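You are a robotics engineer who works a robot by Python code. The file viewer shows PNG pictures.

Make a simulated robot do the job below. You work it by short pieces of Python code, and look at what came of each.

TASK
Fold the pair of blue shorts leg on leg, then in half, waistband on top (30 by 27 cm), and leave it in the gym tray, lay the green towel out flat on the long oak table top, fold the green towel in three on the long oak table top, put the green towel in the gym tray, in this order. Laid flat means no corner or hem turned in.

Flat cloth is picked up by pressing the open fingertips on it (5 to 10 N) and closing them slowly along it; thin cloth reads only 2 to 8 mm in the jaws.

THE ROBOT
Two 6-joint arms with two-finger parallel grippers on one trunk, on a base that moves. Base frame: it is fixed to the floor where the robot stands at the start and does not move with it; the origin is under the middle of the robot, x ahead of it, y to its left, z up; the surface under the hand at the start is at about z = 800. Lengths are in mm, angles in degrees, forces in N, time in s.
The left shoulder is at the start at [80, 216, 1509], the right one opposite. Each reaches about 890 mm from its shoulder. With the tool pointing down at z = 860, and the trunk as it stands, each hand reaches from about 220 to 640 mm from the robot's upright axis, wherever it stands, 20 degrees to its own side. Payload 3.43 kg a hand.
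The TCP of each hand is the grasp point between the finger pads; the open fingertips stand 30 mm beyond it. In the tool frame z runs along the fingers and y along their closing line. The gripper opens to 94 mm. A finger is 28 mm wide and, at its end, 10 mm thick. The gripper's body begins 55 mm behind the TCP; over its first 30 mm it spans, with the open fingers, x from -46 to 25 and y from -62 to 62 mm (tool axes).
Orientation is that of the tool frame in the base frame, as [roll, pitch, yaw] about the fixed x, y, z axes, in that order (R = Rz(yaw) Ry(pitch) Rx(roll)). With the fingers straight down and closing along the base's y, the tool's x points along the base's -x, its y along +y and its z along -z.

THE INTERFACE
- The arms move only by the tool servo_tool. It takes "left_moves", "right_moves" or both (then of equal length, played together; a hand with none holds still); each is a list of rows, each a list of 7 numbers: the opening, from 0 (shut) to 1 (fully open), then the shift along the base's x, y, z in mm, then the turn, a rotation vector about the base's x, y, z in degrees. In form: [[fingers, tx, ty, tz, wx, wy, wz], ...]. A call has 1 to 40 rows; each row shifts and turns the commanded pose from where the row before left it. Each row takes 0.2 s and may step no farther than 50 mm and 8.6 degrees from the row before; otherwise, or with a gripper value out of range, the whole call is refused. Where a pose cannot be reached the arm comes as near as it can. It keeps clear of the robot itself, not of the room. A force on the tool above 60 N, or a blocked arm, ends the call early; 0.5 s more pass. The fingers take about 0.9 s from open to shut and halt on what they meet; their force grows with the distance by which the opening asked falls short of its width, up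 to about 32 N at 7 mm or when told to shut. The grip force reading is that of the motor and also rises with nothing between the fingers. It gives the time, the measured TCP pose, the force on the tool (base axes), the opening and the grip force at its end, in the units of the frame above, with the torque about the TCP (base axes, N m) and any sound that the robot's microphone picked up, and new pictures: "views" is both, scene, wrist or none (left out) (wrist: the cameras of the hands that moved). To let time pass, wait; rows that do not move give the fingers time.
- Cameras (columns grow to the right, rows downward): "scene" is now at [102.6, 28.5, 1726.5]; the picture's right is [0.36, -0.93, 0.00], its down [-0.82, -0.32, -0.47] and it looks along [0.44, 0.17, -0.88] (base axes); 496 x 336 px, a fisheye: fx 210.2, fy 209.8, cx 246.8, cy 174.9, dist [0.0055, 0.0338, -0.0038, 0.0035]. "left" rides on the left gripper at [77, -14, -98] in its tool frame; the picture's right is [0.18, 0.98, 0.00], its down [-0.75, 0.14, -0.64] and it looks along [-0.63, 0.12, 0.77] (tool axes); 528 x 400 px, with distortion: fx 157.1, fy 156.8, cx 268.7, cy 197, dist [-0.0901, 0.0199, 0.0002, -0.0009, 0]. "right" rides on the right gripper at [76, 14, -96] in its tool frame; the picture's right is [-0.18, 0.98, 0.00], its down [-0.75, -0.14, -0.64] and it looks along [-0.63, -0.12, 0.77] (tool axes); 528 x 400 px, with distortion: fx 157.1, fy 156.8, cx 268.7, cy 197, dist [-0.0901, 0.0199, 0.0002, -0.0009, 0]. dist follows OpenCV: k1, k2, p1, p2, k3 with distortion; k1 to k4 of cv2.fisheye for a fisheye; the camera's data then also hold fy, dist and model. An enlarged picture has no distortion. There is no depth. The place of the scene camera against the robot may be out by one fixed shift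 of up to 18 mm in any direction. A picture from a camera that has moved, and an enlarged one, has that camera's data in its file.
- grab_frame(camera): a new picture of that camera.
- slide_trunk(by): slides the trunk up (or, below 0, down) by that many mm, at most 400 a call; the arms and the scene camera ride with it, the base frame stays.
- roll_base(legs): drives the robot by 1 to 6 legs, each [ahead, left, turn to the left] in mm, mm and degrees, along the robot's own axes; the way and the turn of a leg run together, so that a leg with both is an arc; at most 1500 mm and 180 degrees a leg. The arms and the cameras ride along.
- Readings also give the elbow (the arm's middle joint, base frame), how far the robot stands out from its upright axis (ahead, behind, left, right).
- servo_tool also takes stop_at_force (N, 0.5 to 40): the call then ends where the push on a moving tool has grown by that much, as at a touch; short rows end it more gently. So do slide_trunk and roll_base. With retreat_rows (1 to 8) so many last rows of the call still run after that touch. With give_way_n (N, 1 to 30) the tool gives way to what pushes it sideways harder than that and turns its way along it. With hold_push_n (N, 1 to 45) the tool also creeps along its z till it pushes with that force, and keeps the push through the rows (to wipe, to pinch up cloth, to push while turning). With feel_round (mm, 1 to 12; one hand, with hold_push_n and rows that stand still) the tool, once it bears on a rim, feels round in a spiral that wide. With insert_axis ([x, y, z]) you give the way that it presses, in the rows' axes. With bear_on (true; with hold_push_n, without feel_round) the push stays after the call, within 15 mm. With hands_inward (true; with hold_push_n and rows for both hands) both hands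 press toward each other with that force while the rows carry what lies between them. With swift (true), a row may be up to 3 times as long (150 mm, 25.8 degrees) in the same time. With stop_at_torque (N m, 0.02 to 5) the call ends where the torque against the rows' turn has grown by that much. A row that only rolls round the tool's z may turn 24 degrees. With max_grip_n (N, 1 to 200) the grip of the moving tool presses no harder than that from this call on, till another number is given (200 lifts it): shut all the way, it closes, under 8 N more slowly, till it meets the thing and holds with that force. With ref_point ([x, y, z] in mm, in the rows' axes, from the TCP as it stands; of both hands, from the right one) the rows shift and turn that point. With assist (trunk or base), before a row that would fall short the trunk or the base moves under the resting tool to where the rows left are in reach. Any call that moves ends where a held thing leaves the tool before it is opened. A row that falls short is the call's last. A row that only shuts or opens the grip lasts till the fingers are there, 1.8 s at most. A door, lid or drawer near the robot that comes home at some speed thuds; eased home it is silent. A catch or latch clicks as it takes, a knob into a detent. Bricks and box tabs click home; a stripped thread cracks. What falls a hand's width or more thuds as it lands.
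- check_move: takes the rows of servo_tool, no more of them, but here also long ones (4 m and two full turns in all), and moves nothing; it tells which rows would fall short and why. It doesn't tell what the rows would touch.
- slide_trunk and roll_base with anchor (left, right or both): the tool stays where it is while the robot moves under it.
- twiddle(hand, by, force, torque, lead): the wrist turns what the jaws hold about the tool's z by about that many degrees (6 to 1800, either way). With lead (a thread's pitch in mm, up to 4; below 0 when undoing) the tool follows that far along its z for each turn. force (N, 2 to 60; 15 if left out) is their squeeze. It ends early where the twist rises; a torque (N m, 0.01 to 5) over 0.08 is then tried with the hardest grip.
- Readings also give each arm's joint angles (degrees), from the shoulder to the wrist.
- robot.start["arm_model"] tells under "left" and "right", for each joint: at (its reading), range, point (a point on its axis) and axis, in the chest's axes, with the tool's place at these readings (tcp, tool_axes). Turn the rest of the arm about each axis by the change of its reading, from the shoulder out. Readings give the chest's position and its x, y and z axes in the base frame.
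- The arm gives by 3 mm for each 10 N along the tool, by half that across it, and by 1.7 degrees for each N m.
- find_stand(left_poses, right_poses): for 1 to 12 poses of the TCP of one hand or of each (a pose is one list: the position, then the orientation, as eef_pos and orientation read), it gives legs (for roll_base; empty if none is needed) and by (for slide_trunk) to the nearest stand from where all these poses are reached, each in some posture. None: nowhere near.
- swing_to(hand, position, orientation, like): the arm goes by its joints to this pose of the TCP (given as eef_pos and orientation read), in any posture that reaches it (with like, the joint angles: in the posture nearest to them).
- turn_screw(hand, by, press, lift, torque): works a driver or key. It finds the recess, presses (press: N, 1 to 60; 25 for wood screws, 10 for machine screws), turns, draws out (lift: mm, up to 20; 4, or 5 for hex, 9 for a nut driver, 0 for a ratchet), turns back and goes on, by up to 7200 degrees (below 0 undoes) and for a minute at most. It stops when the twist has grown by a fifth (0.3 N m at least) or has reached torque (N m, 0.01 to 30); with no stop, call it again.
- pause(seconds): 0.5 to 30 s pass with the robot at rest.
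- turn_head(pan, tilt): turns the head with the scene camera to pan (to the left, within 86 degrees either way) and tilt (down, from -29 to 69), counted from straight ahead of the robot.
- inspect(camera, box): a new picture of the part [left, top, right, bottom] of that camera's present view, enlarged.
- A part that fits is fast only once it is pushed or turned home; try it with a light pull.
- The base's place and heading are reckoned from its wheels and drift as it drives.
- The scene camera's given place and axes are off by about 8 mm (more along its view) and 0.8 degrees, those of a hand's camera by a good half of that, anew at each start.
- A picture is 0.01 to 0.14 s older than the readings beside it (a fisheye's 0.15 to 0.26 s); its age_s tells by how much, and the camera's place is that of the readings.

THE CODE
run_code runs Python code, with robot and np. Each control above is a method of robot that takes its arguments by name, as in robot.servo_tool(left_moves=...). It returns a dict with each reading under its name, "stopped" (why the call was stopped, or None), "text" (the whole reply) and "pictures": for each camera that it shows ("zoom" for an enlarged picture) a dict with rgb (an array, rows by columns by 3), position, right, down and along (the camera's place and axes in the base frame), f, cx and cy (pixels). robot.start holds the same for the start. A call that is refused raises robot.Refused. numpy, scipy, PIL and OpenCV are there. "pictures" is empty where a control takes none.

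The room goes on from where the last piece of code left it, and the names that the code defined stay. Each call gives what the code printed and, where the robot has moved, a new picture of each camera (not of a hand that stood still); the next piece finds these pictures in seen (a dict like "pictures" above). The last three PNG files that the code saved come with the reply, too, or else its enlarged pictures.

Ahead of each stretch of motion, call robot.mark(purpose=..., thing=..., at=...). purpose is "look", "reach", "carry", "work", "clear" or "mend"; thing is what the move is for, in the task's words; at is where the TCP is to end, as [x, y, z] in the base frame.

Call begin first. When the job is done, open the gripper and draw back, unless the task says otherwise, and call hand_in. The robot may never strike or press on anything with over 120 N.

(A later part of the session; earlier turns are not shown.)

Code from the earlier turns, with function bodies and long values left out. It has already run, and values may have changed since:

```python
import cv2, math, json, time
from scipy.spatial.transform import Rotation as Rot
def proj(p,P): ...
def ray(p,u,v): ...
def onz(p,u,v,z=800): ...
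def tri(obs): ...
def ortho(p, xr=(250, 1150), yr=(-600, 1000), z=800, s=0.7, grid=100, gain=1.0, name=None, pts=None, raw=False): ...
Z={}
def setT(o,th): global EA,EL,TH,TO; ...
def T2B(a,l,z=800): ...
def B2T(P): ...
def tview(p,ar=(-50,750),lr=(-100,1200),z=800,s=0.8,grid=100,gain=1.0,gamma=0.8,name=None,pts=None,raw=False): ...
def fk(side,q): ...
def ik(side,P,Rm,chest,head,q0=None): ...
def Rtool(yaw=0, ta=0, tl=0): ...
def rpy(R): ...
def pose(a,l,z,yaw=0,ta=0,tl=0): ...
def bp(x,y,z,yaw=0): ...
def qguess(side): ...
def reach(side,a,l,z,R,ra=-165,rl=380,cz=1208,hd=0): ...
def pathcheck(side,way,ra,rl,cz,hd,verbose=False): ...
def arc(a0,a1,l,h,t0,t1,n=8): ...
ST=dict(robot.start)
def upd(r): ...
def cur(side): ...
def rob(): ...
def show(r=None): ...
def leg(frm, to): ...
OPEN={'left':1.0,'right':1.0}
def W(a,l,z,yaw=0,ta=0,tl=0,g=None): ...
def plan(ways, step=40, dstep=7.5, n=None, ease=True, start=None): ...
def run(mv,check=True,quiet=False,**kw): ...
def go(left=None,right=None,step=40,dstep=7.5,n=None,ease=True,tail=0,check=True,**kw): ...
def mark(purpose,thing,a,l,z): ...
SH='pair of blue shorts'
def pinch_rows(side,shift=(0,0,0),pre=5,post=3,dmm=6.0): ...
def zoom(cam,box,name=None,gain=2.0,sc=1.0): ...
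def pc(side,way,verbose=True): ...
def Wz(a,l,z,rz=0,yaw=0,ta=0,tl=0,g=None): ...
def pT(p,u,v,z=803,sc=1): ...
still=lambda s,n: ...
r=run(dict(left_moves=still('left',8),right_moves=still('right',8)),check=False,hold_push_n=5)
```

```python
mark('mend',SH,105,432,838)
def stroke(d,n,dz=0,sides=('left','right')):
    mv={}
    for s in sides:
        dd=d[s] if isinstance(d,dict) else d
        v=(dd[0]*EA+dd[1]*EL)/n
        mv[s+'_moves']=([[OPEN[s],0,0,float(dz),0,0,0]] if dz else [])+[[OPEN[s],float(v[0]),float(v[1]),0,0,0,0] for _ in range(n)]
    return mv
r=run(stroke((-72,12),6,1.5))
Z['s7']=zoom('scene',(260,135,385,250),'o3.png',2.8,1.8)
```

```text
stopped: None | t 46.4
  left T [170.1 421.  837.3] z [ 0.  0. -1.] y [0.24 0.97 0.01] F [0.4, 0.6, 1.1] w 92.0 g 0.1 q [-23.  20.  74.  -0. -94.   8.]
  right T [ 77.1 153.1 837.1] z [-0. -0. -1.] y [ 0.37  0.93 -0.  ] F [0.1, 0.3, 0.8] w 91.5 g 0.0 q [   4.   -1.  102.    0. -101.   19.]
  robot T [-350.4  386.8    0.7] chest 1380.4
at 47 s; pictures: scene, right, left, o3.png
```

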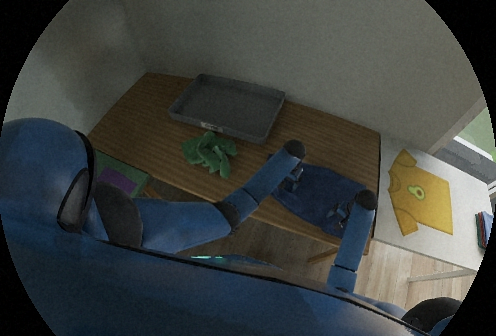

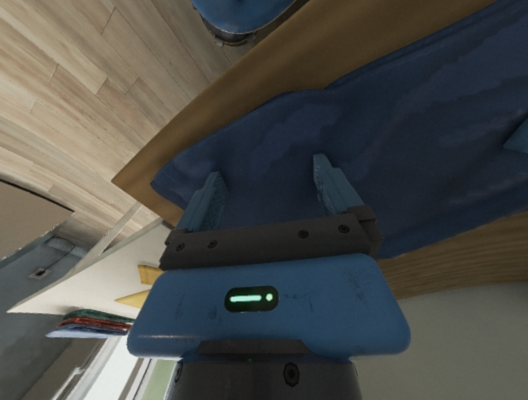

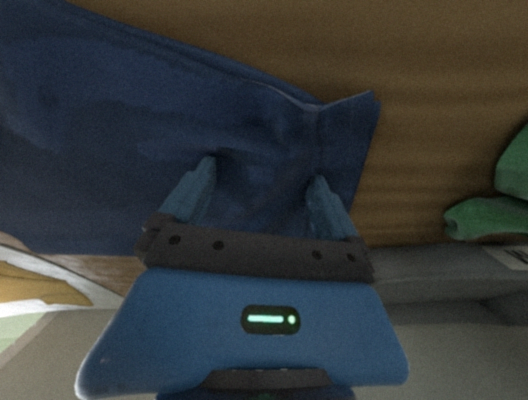

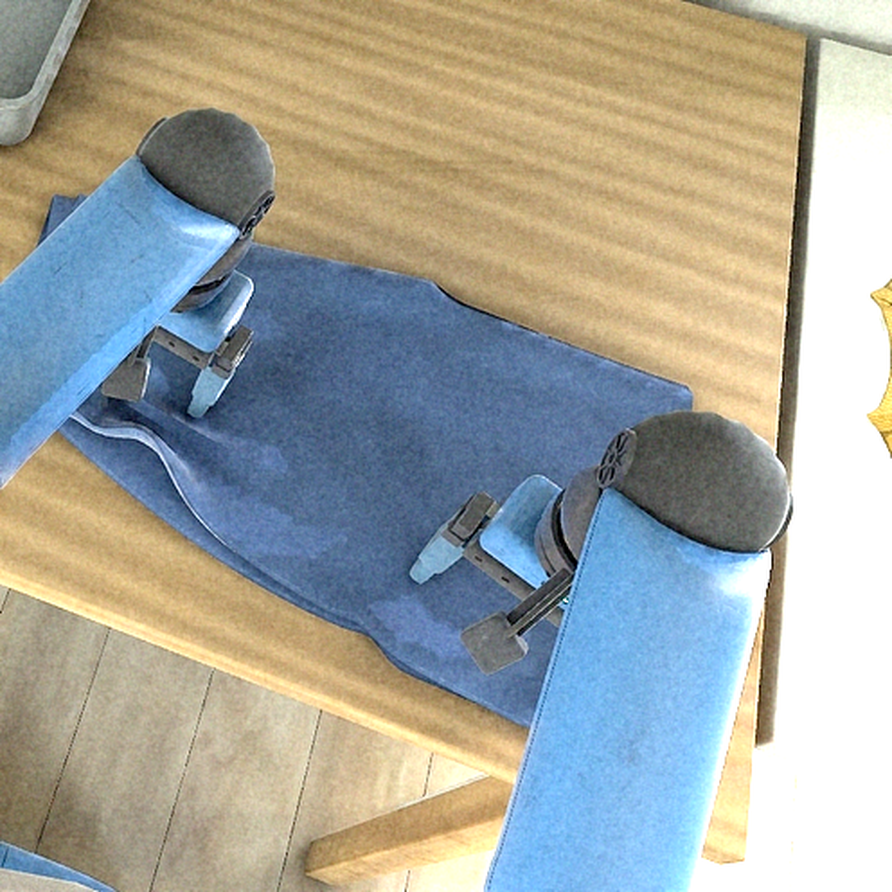

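```python
tview([Z['s7']],lr=(-50,650),ar=(-50,450),s=1.2,gain=2.6,grid=50,name='o1.png')
tview([seen['right']],lr=(-30,400),ar=(-50,350),z=804,s=1.8,gain=2.6,grid=25,name='o2.png')
tview([seen['left']],lr=(200,600),ar=(-20,380),z=804,s=1.8,gain=2.8,grid=25,name='o3.png')
```

```text
at 47 s; pictures: o1.png, o2.png, o3.png
```

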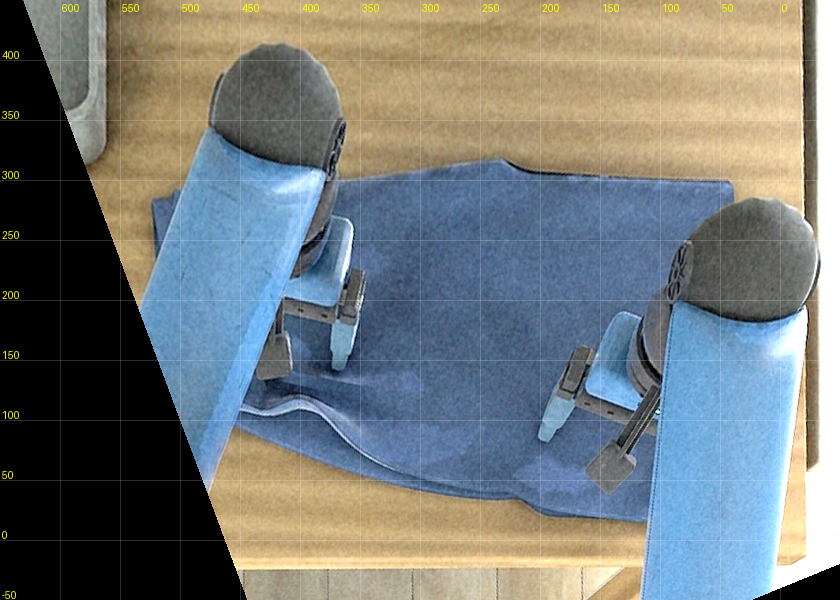

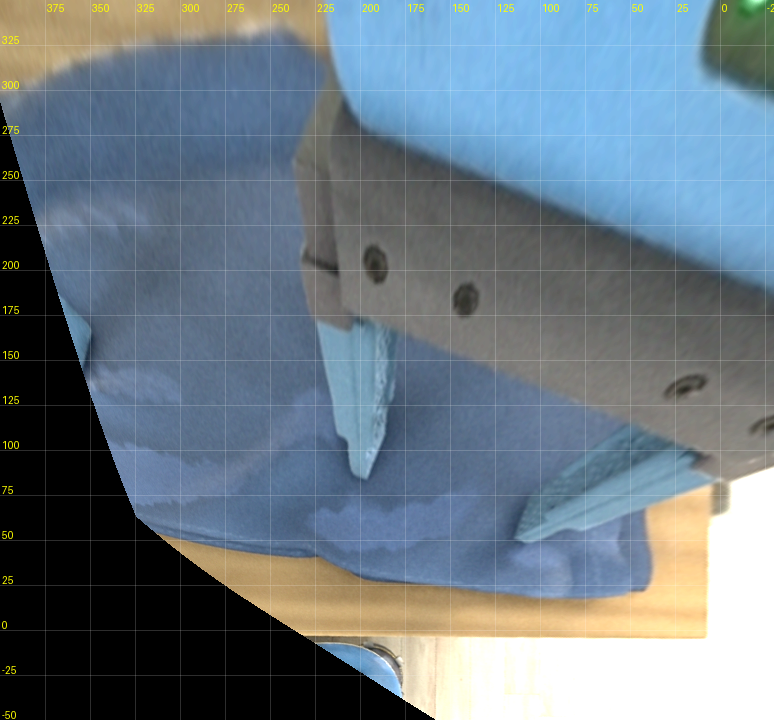

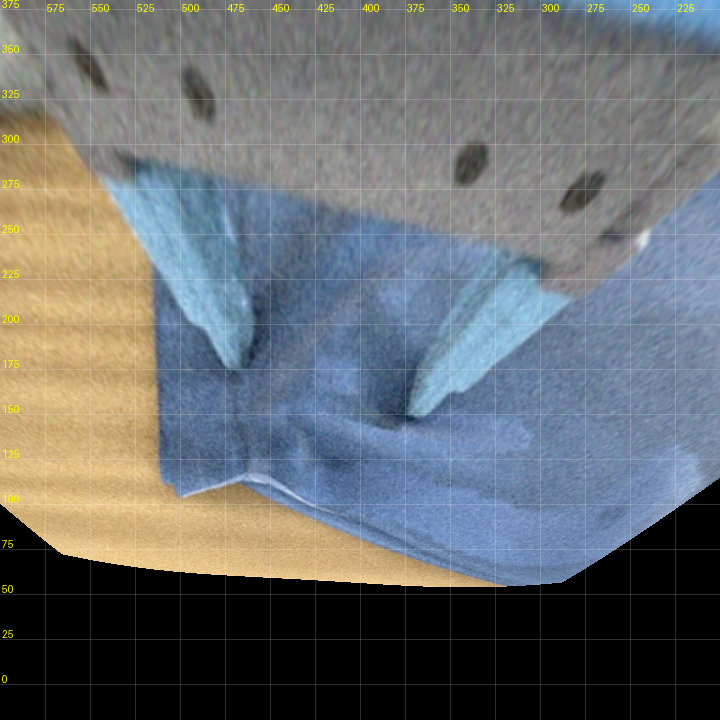

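```python
mark('clear',SH,60,560,960)
r=go(left=[W(168,423,875,yaw=-12,ta=2),W(70,560,965,yaw=0,ta=22)],right=[W(76,153,875,yaw=-20,ta=2),W(150,20,985,yaw=0,ta=15)],step=35)
Z['s7']=zoom('scene',(255,135,385,255),'o3.png',2.8,1.8)
tview([Z['s7']],lr=(-50,650),ar=(-50,450),s=1.4,z=805,gain=2.8,grid=50,name='o1.png')
```

```text
stopped: None | t 49.0
  left T [ 70.  559.8 964.6] z [ 0.37 -0.   -0.93] y [-0.  1. -0.] F [-0.3, 0.6, -1.0] w 92.0 g 0.1 q [ -10.   -8.  131.   -3. -101.    8.]
  right T [150.8  19.8 984.7] z [ 0.26  0.   -0.97] y [0.   1.   0.01] F [0.1, 1.8, 1.1] w 91.5 g 0.1 q [  24.   12.  112.    6. -111.  -20.]
  robot T [-350.4  386.7    0.7] chest 1380.4
at 49 s; pictures: scene, right, left, o3.png, o1.png
```

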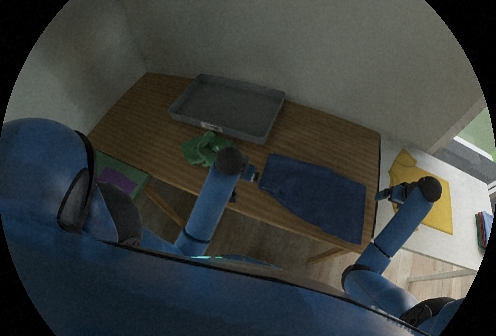

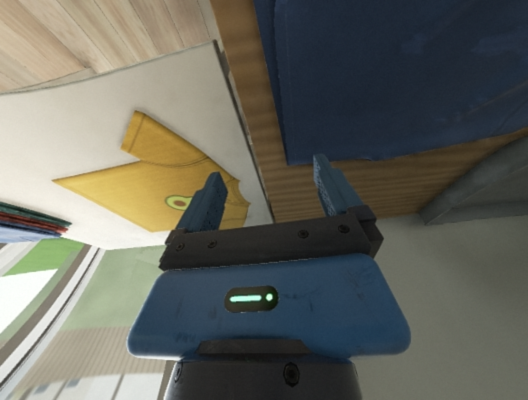

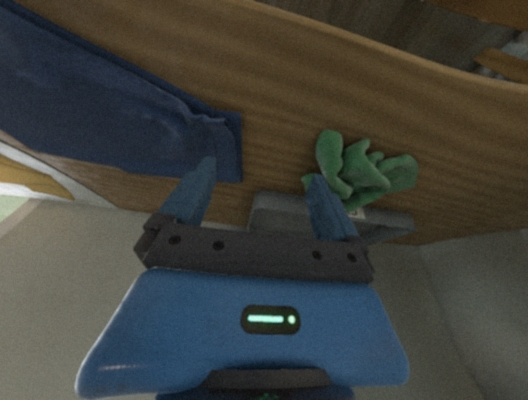

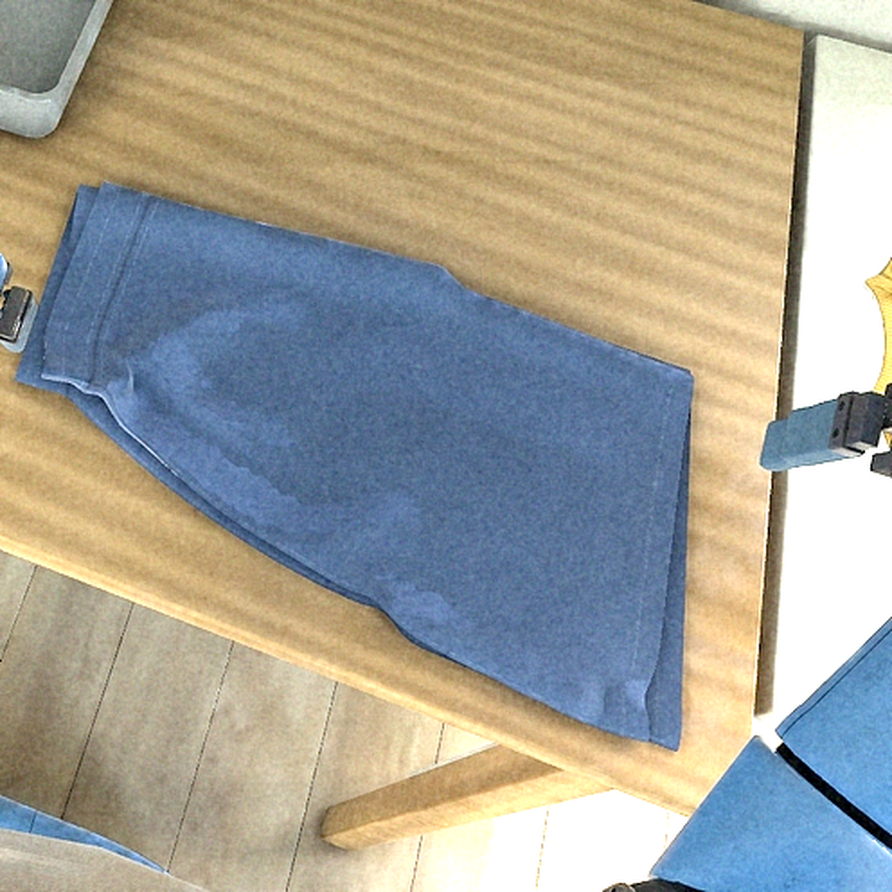

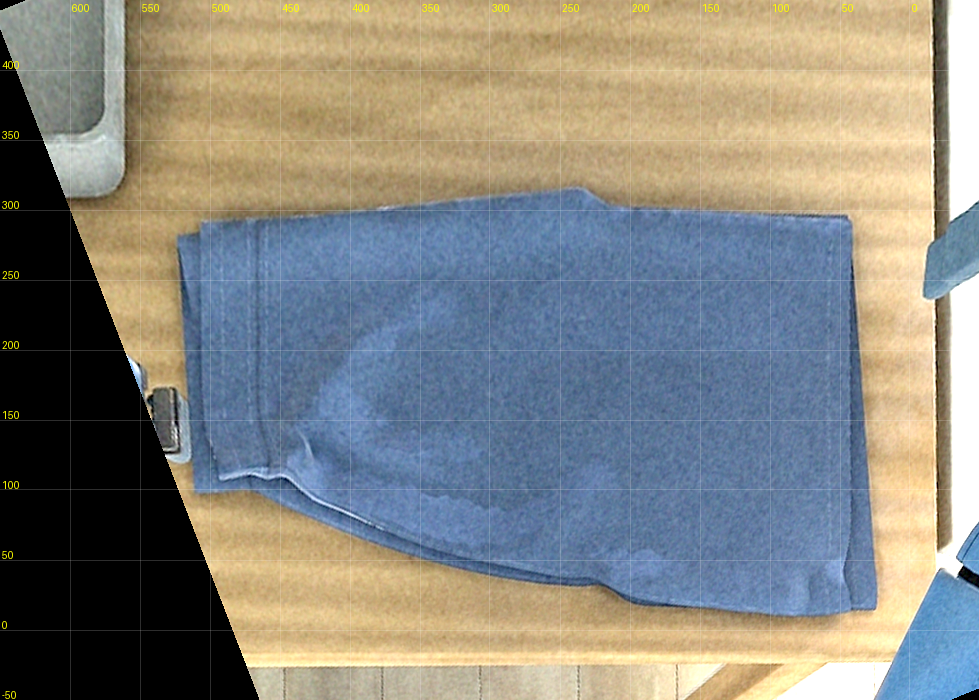

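```python
def hyp(seq,stand,full=False):
    # seq: list of (left W, right W); stand: (a,l,heading,chest z); checked by moving the poses to the present stand
    ra,rl,rh=rob(); cz=ST['chest position'][2]
    Rz=Rot.from_euler('z',rh-stand[2],degrees=True).as_matrix()
    f=lambda w:(Rz@(w[0]-T2B(stand[0],stand[1],stand[3]))+T2B(ra,rl,cz),Rz@w[1])
    mv={}
    for i,s in enumerate(('left','right')):
        if seq[0][i] is None: continue
        p,R=cur(s); rows=[]
        for w in seq:
            P,Rm=f(w[i]); rows.append([OPEN[s] if w[i][2] is None else w[i][2]]+[float(x) for x in P-p]+[float(x) for x in np.degrees(Rot.from_matrix(Rm@R.T).as_rotvec())]); p,R=P,Rm
        mv[s+'_moves']=rows
    t=robot.check_move(**mv)['text']
    return t if full else ' || '.join(x[:125] for x in t.split('\n')[:2])
def pair(ca,cl,z,ang,lean,g=None,half=100.5,tl0=20):
    # ang 0: hands in line along a (right far); -90: side by side (right hand on the right)
    d=np.array([math.cos(math.radians(ang+3.5)),math.sin(math.radians(ang+3.5))])*half
    def mk(sg,t):
        R=Rot.from_rotvec(-EL*math.radians(lean)).as_matrix()@Rot.from_euler('z',ang+3.5,degrees=True).as_matrix()@Rtool(0,t)
        return (T2B(ca+sg*d[0],cl+sg*d[1],z),R,g)
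    return (mk(-1,tl0),mk(1,0))
for stand in [(-350,387,0.7,1380),(-350,387,25,1380),(-350,280,15,1380),(-350,280,25,1380),(-360,230,25,1380),(-330,387,35,1380)]:
    for tl0 in (20,30):
        seq=[pair(188,293,900,0,0,.7,tl0=tl0),pair(188,293,836,0,0,0,tl0=tl0),pair(188,293,930,0,3,0,tl0=tl0),pair(188,293,985,-20,15,0,tl0=tl0*.7),pair(200,293,1020,-55,28,0,tl0=tl0*.4),pair(220,293,1035,-93.5,35,0,tl0=0)]
        print(stand,tl0,hyp(seq,stand))
```

```text
(-350, 387, 0.7, 1380) 20 left hand would fall short: row 1 (row 1: the arm would meet the other arm; short by 21.0 mm and 0.0 degrees; another posture || right hand would fall short: row 1 (row 1: the arm would meet the other arm; short by 25.0 mm and 1.0 degrees; another postur
(-350, 387, 0.7, 1380) 30 left hand would fall short: row 1, 3 (row 1: the arm would meet the other arm; short by 21.0 mm and 1.0 degrees; another post || right hand would fall short: row 1, 3 (row 1: the arm would meet the other arm; short by 25.0 mm and 1.0 degrees; another pos
(-350, 387, 25, 1380) 20 left hand would fall short: row 1, 2, 3, 4, 5, 6 (row 1: the arm would meet the robot's body; short by 130.0 mm and 6.0 degre
(-350, 387, 25, 1380) 30 left hand would fall short: row 1, 2, 3, 4, 5 (row 1: the arm would meet the robot's body; short by 153.0 mm and 8.0 degrees;
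(-350, 280, 15, 1380) 20 left hand would fall short: row 3 (row 3: the arm would meet the other arm; short by 10.0 mm and 0.0 degrees; another posture
(-350, 280, 15, 1380) 30 every row is in reach
(-350, 280, 25, 1380) 20 left hand would fall short: row 1, 2 (row 1: the arm would meet the other arm; short by 8.0 mm and 0.0 degrees; another postu || right hand would fall short: row 2 (row 2: the arm would meet the other arm; short by 51.0 mm and 0.0 degrees; another postur
(-350, 280, 25, 1380) 30 left hand would fall short: row 1, 2, 3, 4 (row 1: the arm would meet the robot's body; short by 12.0 mm and 1.0 degrees; ano
(-360, 230, 25, 1380) 20 every row is in reach
(-360, 230, 25, 1380) 30 every row is in reach
(-330, 387, 35, 1380) 20 left hand would fall short: row 1, 2, 3, 4, 5, 6 (row 1: the arm would meet the robot's body; short by 224.0 mm and 13.0 degr
(-330, 387, 35, 1380) 30 left hand would fall short: row 1, 2, 3, 4, 5, 6 (row 1: the arm would meet the robot's body; short by 214.0 mm and 14.0 degr
at 49 s; pictures: scene
```

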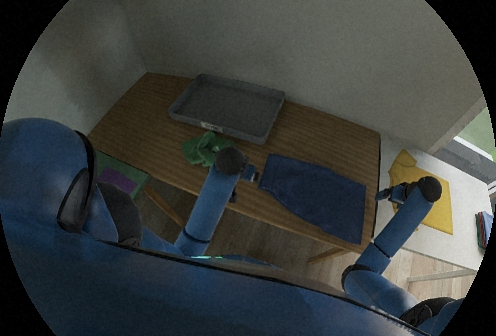

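```python
stand=(*rob(),ST['chest position'][2])
for tl0 in (25,30,35):
  for half in (100,105):
    seq=[(W(70,420,920,ta=28),W(270,180,930,ta=5)),pair(188,293,870,0,0,.7,half,tl0),pair(188,293,836,0,0,0,half,tl0),pair(188,293,890,-3,0,0,half,tl0),pair(188,293,940,-12,5,0,half,tl0),pair(188,293,985,-30,15,0,half,tl0*.7),pair(200,293,1020,-60,28,0,half,tl0*.4),pair(220,293,1035,-93.5,35,0,half,0)]
    print(tl0,half,hyp(seq,stand))
```

```text
25 100 left hand would fall short: row 2, 3 (row 2: the arm would meet the other arm; short by 33.0 mm and 1.0 degrees; another post || right hand would fall short: row 2, 3 (row 2: the arm would meet the other arm; short by 21.0 mm and 1.0 degrees; another pos
25 105 left hand would fall short: row 2, 3 (row 2: the arm would meet the other arm; short by 33.0 mm and 1.0 degrees; another post || right hand would fall short: row 2, 3 (row 2: the arm would meet the other arm; short by 20.0 mm and 1.0 degrees; another pos
30 100 left hand would fall short: row 2, 3 (row 2: the arm would meet the other arm; short by 31.0 mm and 1.0 degrees; another post || right hand would fall short: row 2, 3 (row 2: the arm would meet the other arm; short by 21.0 mm and 1.0 degrees; another pos
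30 105 left hand would fall short: row 2, 3 (row 2: the arm would meet the other arm; short by 31.0 mm and 1.0 degrees; another post || right hand would fall short: row 2, 3 (row 2: the arm would meet the other arm; short by 20.0 mm and 1.0 degrees; another pos
35 100 left hand would fall short: row 2, 3 (row 2: the arm would meet the other arm; short by 30.0 mm and 2.0 degrees; another post || right hand would fall short: row 2, 3 (row 2: the arm would meet the other arm; short by 20.0 mm and 1.0 degrees; another pos
35 105 left hand would fall short: row 2, 4, 5 (row 2: the arm would meet the other arm; short by 28.0 mm and 2.0 degrees; another p || right hand would fall short: row 2, 4, 5 (row 2: the arm would meet the other arm; short by 18.0 mm and 1.0 degrees; another
at 49 s; pictures: scene
```

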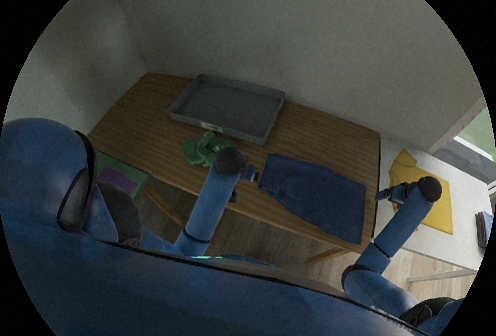

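```python
for stand in [(-350,260,15,1380),(-350,240,18,1380),(-350,220,18,1380),(-350,200,12,1380)]:
  for tl0 in (15,22):
    half=101
    seq=[(W(70,370,920,ta=tl0),W(270,220,930,ta=5)),pair(188,293,870,0,0,.7,half,tl0),pair(188,293,836,0,0,0,half,tl0),pair(188,293,890,0,0,0,half,tl0),pair(188,293,940,0,5,0,half,tl0),pair(188,293,985,-20,15,0,half,tl0*.7),pair(200,293,1020,-55,28,0,half,tl0*.4),pair(220,293,1035,-78,35,0,half,0)]
    print(stand,tl0,hyp(seq,stand))
```

```text
(-350, 260, 15, 1380) 15 every row is in reach
(-350, 260, 15, 1380) 22 every row is in reach
(-350, 240, 18, 1380) 15 every row is in reach
(-350, 240, 18, 1380) 22 every row is in reach
(-350, 220, 18, 1380) 15 every row is in reach
(-350, 220, 18, 1380) 22 every row is in reach
(-350, 200, 12, 1380) 15 every row is in reach
(-350, 200, 12, 1380) 22 every row is in reach
at 49 s; pictures: scene
```

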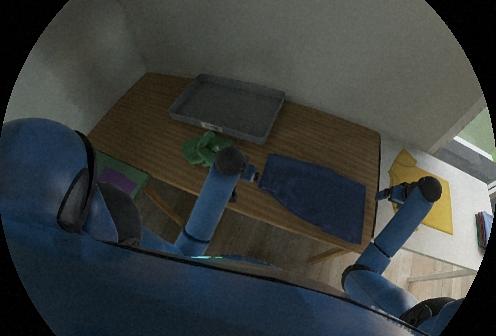

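```python
mark('reach',SH,288,299,836)
r=robot.roll_base(legs=[leg(rob(),(-355,255,15))]); show(r)
hv=pair(188,293,895,0,0,.72,101,16)
r=go(left=[W(55,390,940,yaw=2,ta=19,g=.85),hv[0]],right=[W(265,190,945,yaw=2,ta=6,g=.85),hv[1]],step=38)
tview([seen['scene']],lr=(-50,650),ar=(-50,450),s=1.2,z=805,gain=2.8,grid=50,name='o1.png')
pl=robot.grab_frame(camera='left')['pictures']['left'];pr=robot.grab_frame(camera='right')['pictures']['right']
tview([pl],lr=(-20,560),ar=(-50,400),s=1.5,z=806,gain=2.8,grid=50,name='o2.png')
tview([pr],lr=(-20,560),ar=(-50,400),s=1.5,z=806,gain=2.6,grid=50,name='o3.png')
tview([robot.grab_frame(camera='scene')['pictures']['scene']],lr=(-20,560),ar=(-50,400),s=1.5,z=806,gain=2.8,grid=50,name='o1.png')
```

```text
stopped: None | t 50.9
  left T [  9.7 532.9 964.7] z [ 0.36  0.09 -0.93] y [-0.25  0.97 -0.  ] F [0.5, 0.0, 1.1] w 92.0 g 0.0 q [ -10.   -8.  131.   -3. -101.    8.]
  right T [219.7  29.4 984.2] z [ 0.25  0.07 -0.97] y [-0.24  0.97  0.01] F [-0.2, 2.1, 1.5] w 91.5 g 0.2 q [  24.   12.  112.    6. -111.  -20.]
  robot T [-356.2  262.7   14.8] chest 1380.4
stopped: None | t 53.4
  left T [ 86.8 287.6 894.5] z [ 0.28  0.01 -0.96] y [-0.06  1.   -0.  ] F [-1.1, 1.1, 0.8] w 68.9 g 0.1 q [-45.  11.  96.  -9. -94.  31.]
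  right T [288.2 300.2 894.8] z [-0. -0. -1.] y [-0.06  1.   -0.  ] F [0.3, -0.1, 1.6] w 67.5 g 0.0 q [ -9.  35.  60.  -0. -96.  20.]
  robot T [-356.2  262.8   14.9] chest 1380.4
at 53 s; pictures: scene, right, left, o2.png, o3.png, o1.png
```

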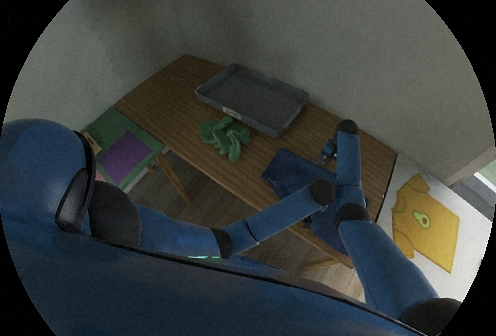

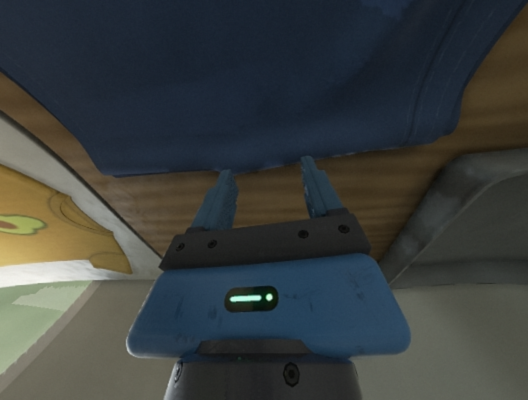

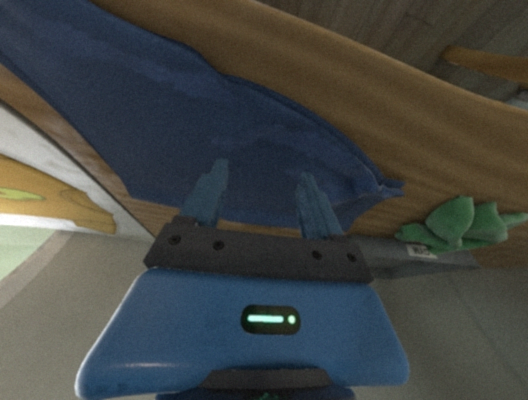

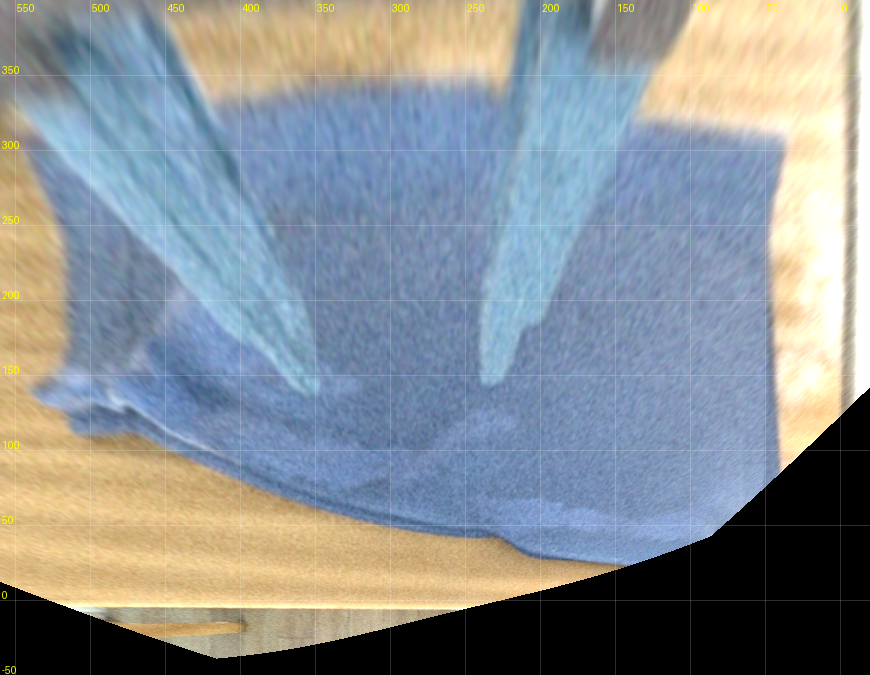

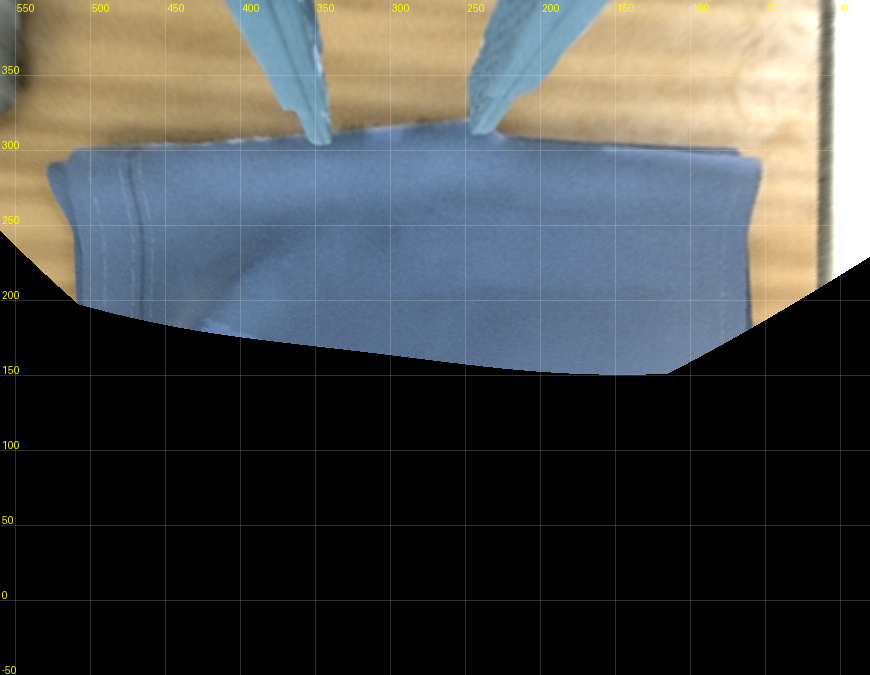

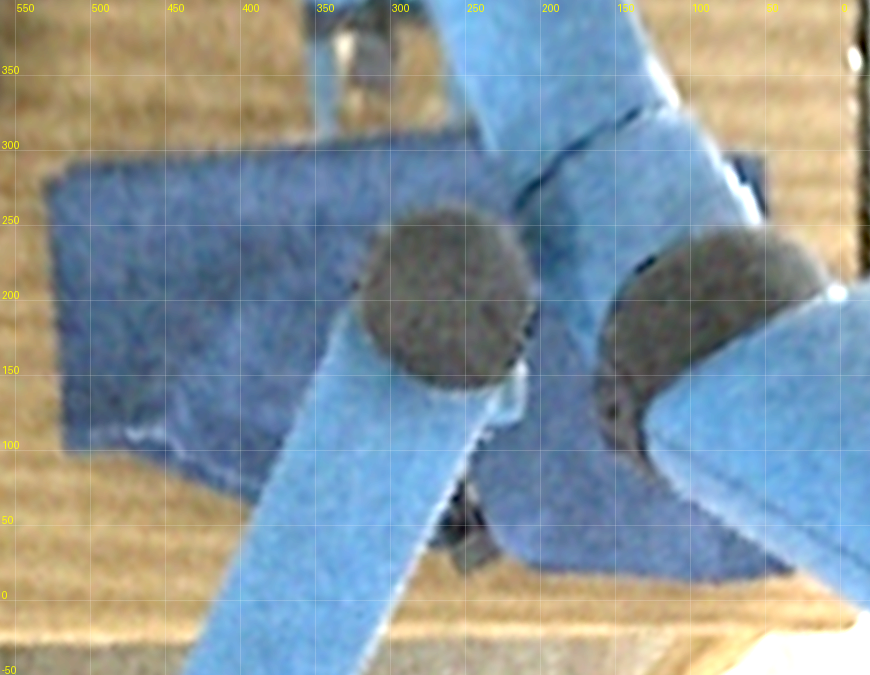

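```python
Lp=Wz(76,292,841,3.5,ta=16);Rp=Wz(283,305,841,3.5)
r=go(left=[Lp],right=[Rp],step=22,quiet=True)
r=run(dict(left_moves=pinch_rows('left',pre=5),right_moves=pinch_rows('right',pre=5)),check=False,hold_push_n=8,insert_axis=[0,0,-1])
zoom('right',(170,70,360,220),'o1.png',2.5); zoom('left',(170,70,360,220),'o2.png',3)
```

```text
stopped: None | t 70.9
  left T [ 76.3 291.2 836.5] z [ 0.28  0.01 -0.96] y [-0.06  1.   -0.01] F [-2.3, -1.4, 8.0] w 11.4 g 31.6 q [-45.   8.  89.  -9. -84.  33.]
  right T [282.9 305.7 835.4] z [ 0.  0. -1.] y [-0.06  1.    0.  ] F [-1.8, 1.2, 8.1] w 8.8 g 11.7 q [ -9.  36.  47.   0. -84.  21.]
  robot T [-356.2  262.8   14.9] chest 1380.4
at 71 s; pictures: scene, right, left, o1.png, o2.png
```

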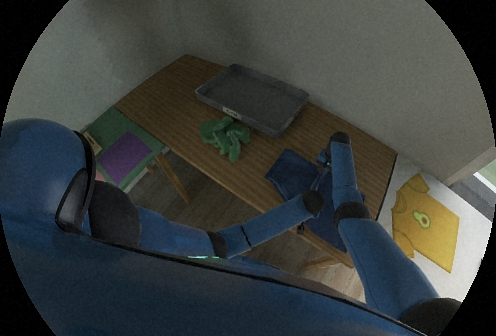

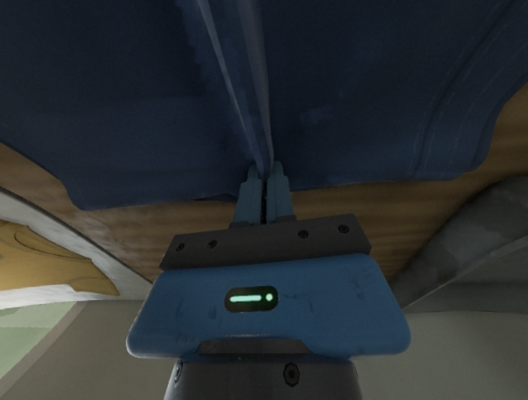

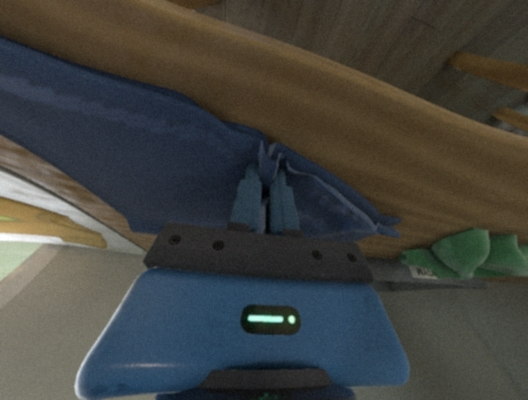

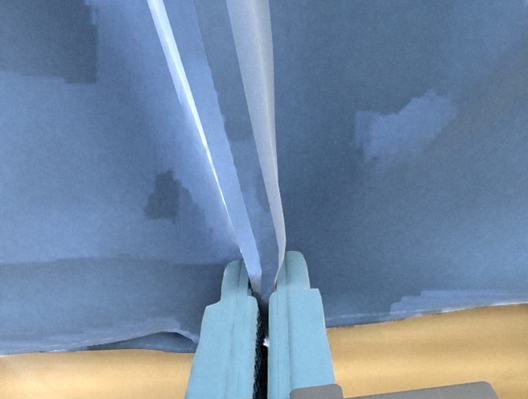

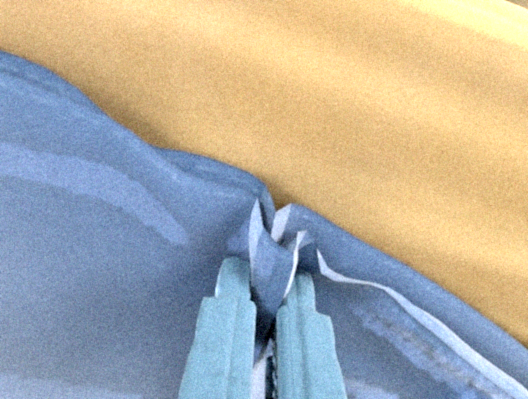

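```python
def tipW(a,l,z,R,g=None): return (T2B(a,l,z)-30*R[:,2],R,g)
def pair2(ca,cl,z,ang,lean,tl0=0,g=None,half=99.5):
    # z, ca, cl: middle between the fingertips; ang: direction from the left tip to the right tip
    d=np.array([math.cos(math.radians(ang)),math.sin(math.radians(ang))])*half
    def mk(sg,t):
        R=Rot.from_rotvec(-EL*math.radians(lean)).as_matrix()@Rot.from_euler('z',ang,degrees=True).as_matrix()@Rtool(0,t)
        return tipW(ca+sg*d[0],cl+sg*d[1],z,R,g)
    return (mk(-1,tl0),mk(1,0))
mark('work',SH,188,298,1160)
s=[pair2(184,298.5,850,3.8,0,16),pair2(186,298.5,912,3.8,5,16)]
r=go(left=[x[0] for x in s],right=[x[1] for x in s],step=22)
r=robot.slide_trunk(by=128); show(r)
zoom('scene',(240,110,390,260),'o1.png',2.8,1.7)
```

```text
stopped: None | t 72.7
  left T [ 76.2 292.5 935.9] z [ 0.35  0.02 -0.94] y [-0.07  1.   -0.  ] F [0.7, 0.8, 0.1] w 9.5 g 30.1 q [-46.   9. 106. -12. -98.  32.]
  right T [282.4 304.4 938.6] z [ 0.08  0.   -1.  ] y [-0.07  1.   -0.01] F [-1.4, 1.3, 0.2] w 8.6 g 10.9 q [ -10.   32.   74.   -2. -101.   21.]
  robot T [-356.2  262.8   14.9] chest 1380.3
stopped: None | t 74.8
  left T [  76.   292.5 1063.2] z [ 0.35  0.02 -0.94] y [-0.07  1.    0.  ] F [0.2, -0.5, -1.6] w 5.5 g 32.0 q [-46.   9. 106. -12. -98.  32.]
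  right T [ 282.8  304.3 1066. ] z [ 0.08  0.   -1.  ] y [-0.07  1.   -0.01] F [-0.9, 0.7, 0.5] w 8.6 g 10.5 q [ -10.   32.   73.   -2. -101.   21.]
  robot T [-356.2  262.8   14.9] chest 1508.4
at 75 s; pictures: scene, right, left, o1.png
```

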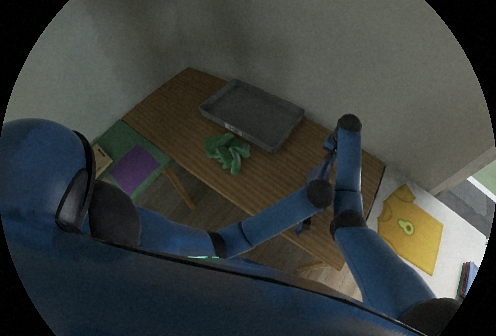

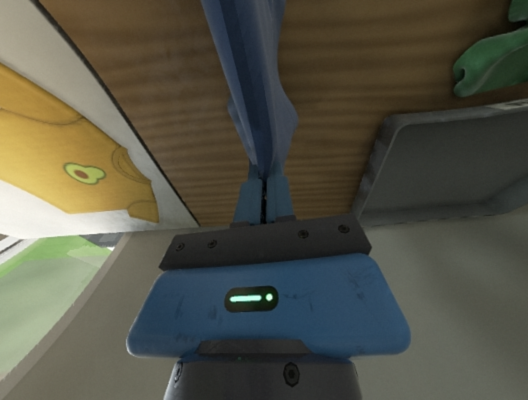

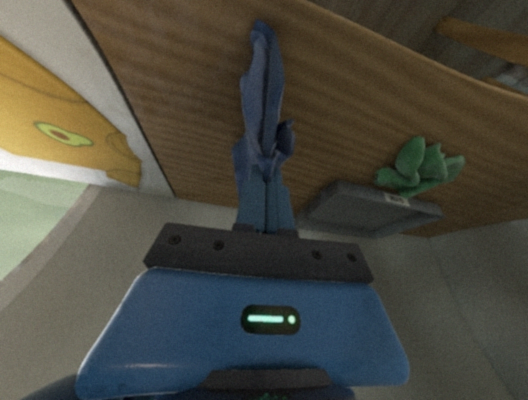

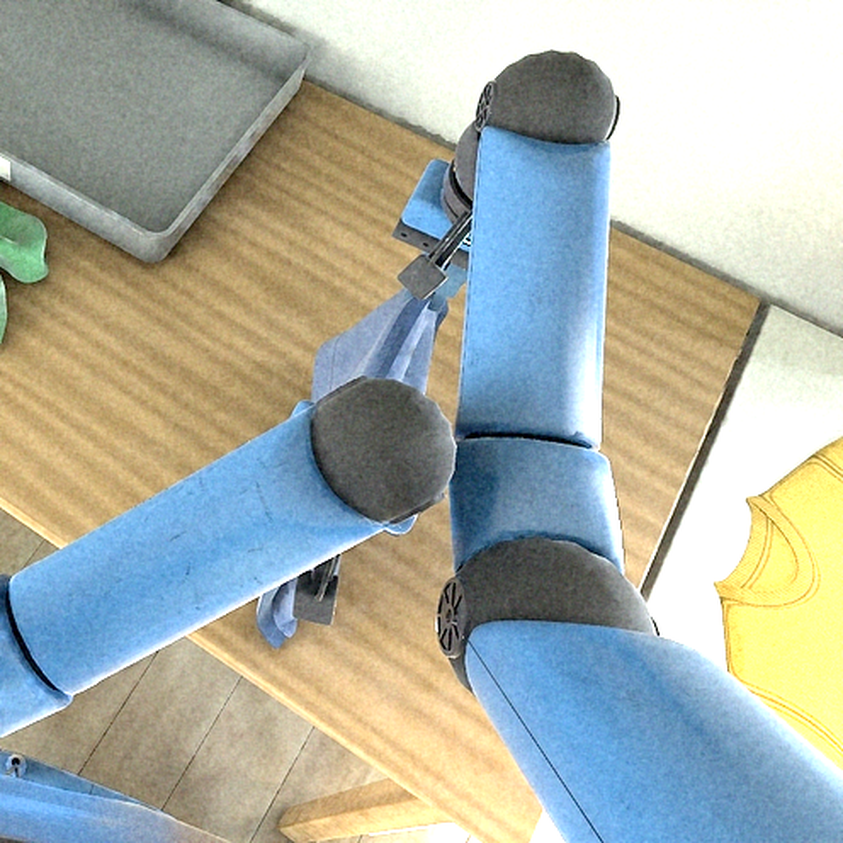

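```python
mark('carry',SH,400,750,835)
s=[pair2(195,305,1075,-15,16,12),pair2(215,335,1105,-48,28,6),pair2(240,390,1118,-75,33,0)]
pc('left',[x[0] for x in s]);pc('right',[x[1] for x in s])
r=go(left=[x[0] for x in s],right=[x[1] for x in s],step=25,dstep=6)
zoom('scene',(170,70,390,260),'o1.png',2.8,1.7)
```

```text
left [  85.  332. 1102.] err 0 [-39.   5. 117.  -8. -94.   6.] elbow [-275.  464. 1150.] cam [ -26.  357. 1153.]
    left [ 133.  411. 1130.] err 0 [-25.   7. 117.  -1. -92. -39.] elbow [-254.  477. 1154.] cam [  39.  476. 1182.]
    left [ 198.  486. 1143.] err 0 [-16.  16. 107.  -0. -91. -74.] elbow [-199.  490. 1171.] cam [ 128.  560. 1214.]
    right [ 283.  279. 1104.] err 0 [ -10.   26.   89.   -7. -101.   37.] elbow [ -49.  154. 1199.] cam [ 184.  299. 1178.]
    right [ 267.  261. 1131.] err 0 [-10.  18. 104. -12. -96.  69.] elbow [ -90.  138. 1176.] cam [ 176.  318. 1194.]
    right [ 249.  294. 1143.] err 0 [-16.  16. 107. -16. -94. 101.] elbow [-106.  146. 1171.] cam [ 179.  368. 1214.]
stopped: None | t 79.8
  left T [ 198.   486.  1143.6] z [ 0.54 -0.   -0.84] y [0.81 0.26 0.52] F [-0.6, -0.6, 0.3] w 4.8 g 31.8 q [-16.  16. 107.  -0. -91. -74.]
  right T [ 249.3  294.5 1143.8] z [ 0.54 -0.   -0.84] y [0.81 0.26 0.52] F [0.4, 3.0, -0.9] w 8.1 g 10.4 q [-16.  16. 107. -16. -94. 100.]
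  robot T [-356.2  262.8   14.9] chest 1508.4
at 80 s; pictures: scene, right, left, o1.png
```

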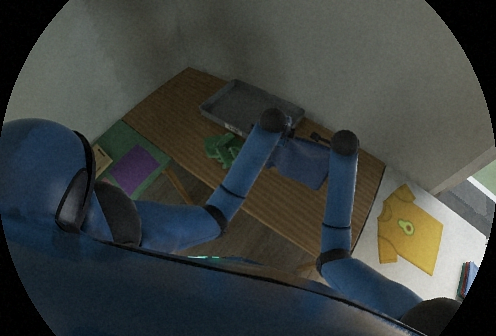

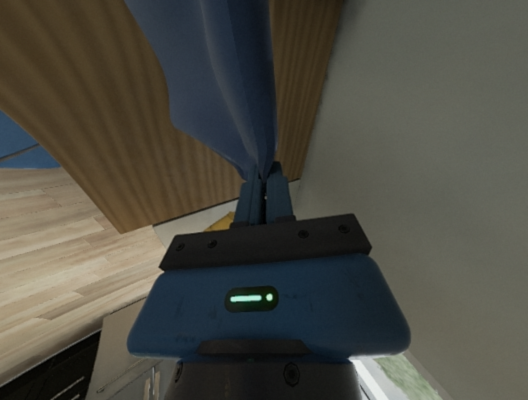

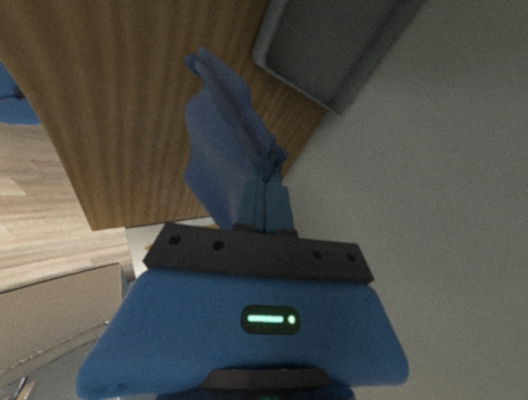

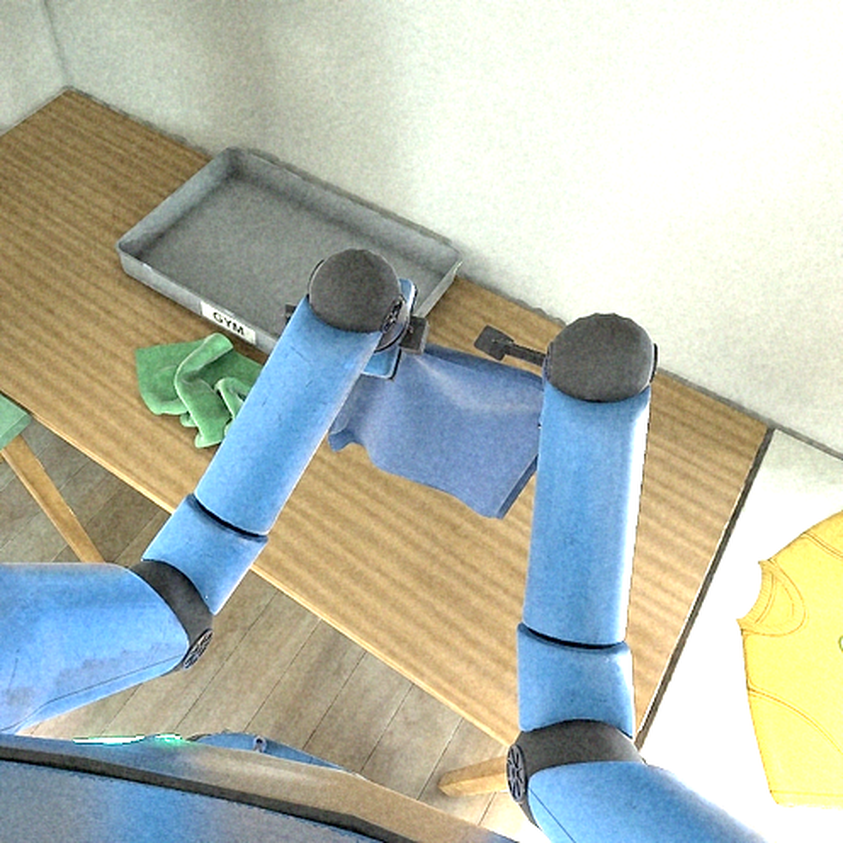

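```python
r=robot.roll_base(legs=[leg(rob(),(-180,660,0))]); show(r)
p=zoom('scene',(170,70,390,260),'o1.png',2.8,1.7)
S3={c:robot.grab_frame(camera=c)['pictures'][c] for c in('scene','left','right')}
tview([S3['scene'],p],lr=(450,1250),ar=(150,780),s=1.2,z=803,gain=2.8,grid=50,name='o2.png')
tview([S3['left']],lr=(450,1250),ar=(150,780),s=1.2,z=803,gain=2.8,grid=50,name='o3.png')
```

```text
stopped: None | t 83.7
  left T [ 404.9  729.8 1144. ] z [ 0.53 -0.14 -0.84] y [0.85 0.04 0.53] F [-1.4, -0.8, -0.5] w 4.8 g 31.8 q [-16.  16. 107.  -0. -90. -74.]
  right T [ 406.1  531.3 1144. ] z [ 0.52 -0.14 -0.84] y [0.85 0.05 0.52] F [1.9, 3.4, -1.6] w 8.1 g 9.6 q [-16.  16. 107. -16. -95. 100.]
  robot T [-1.896e+02  6.559e+02  3.000e-01] chest 1508.4
at 85 s; pictures: scene, right, left, o1.png, o2.png, o3.png
```

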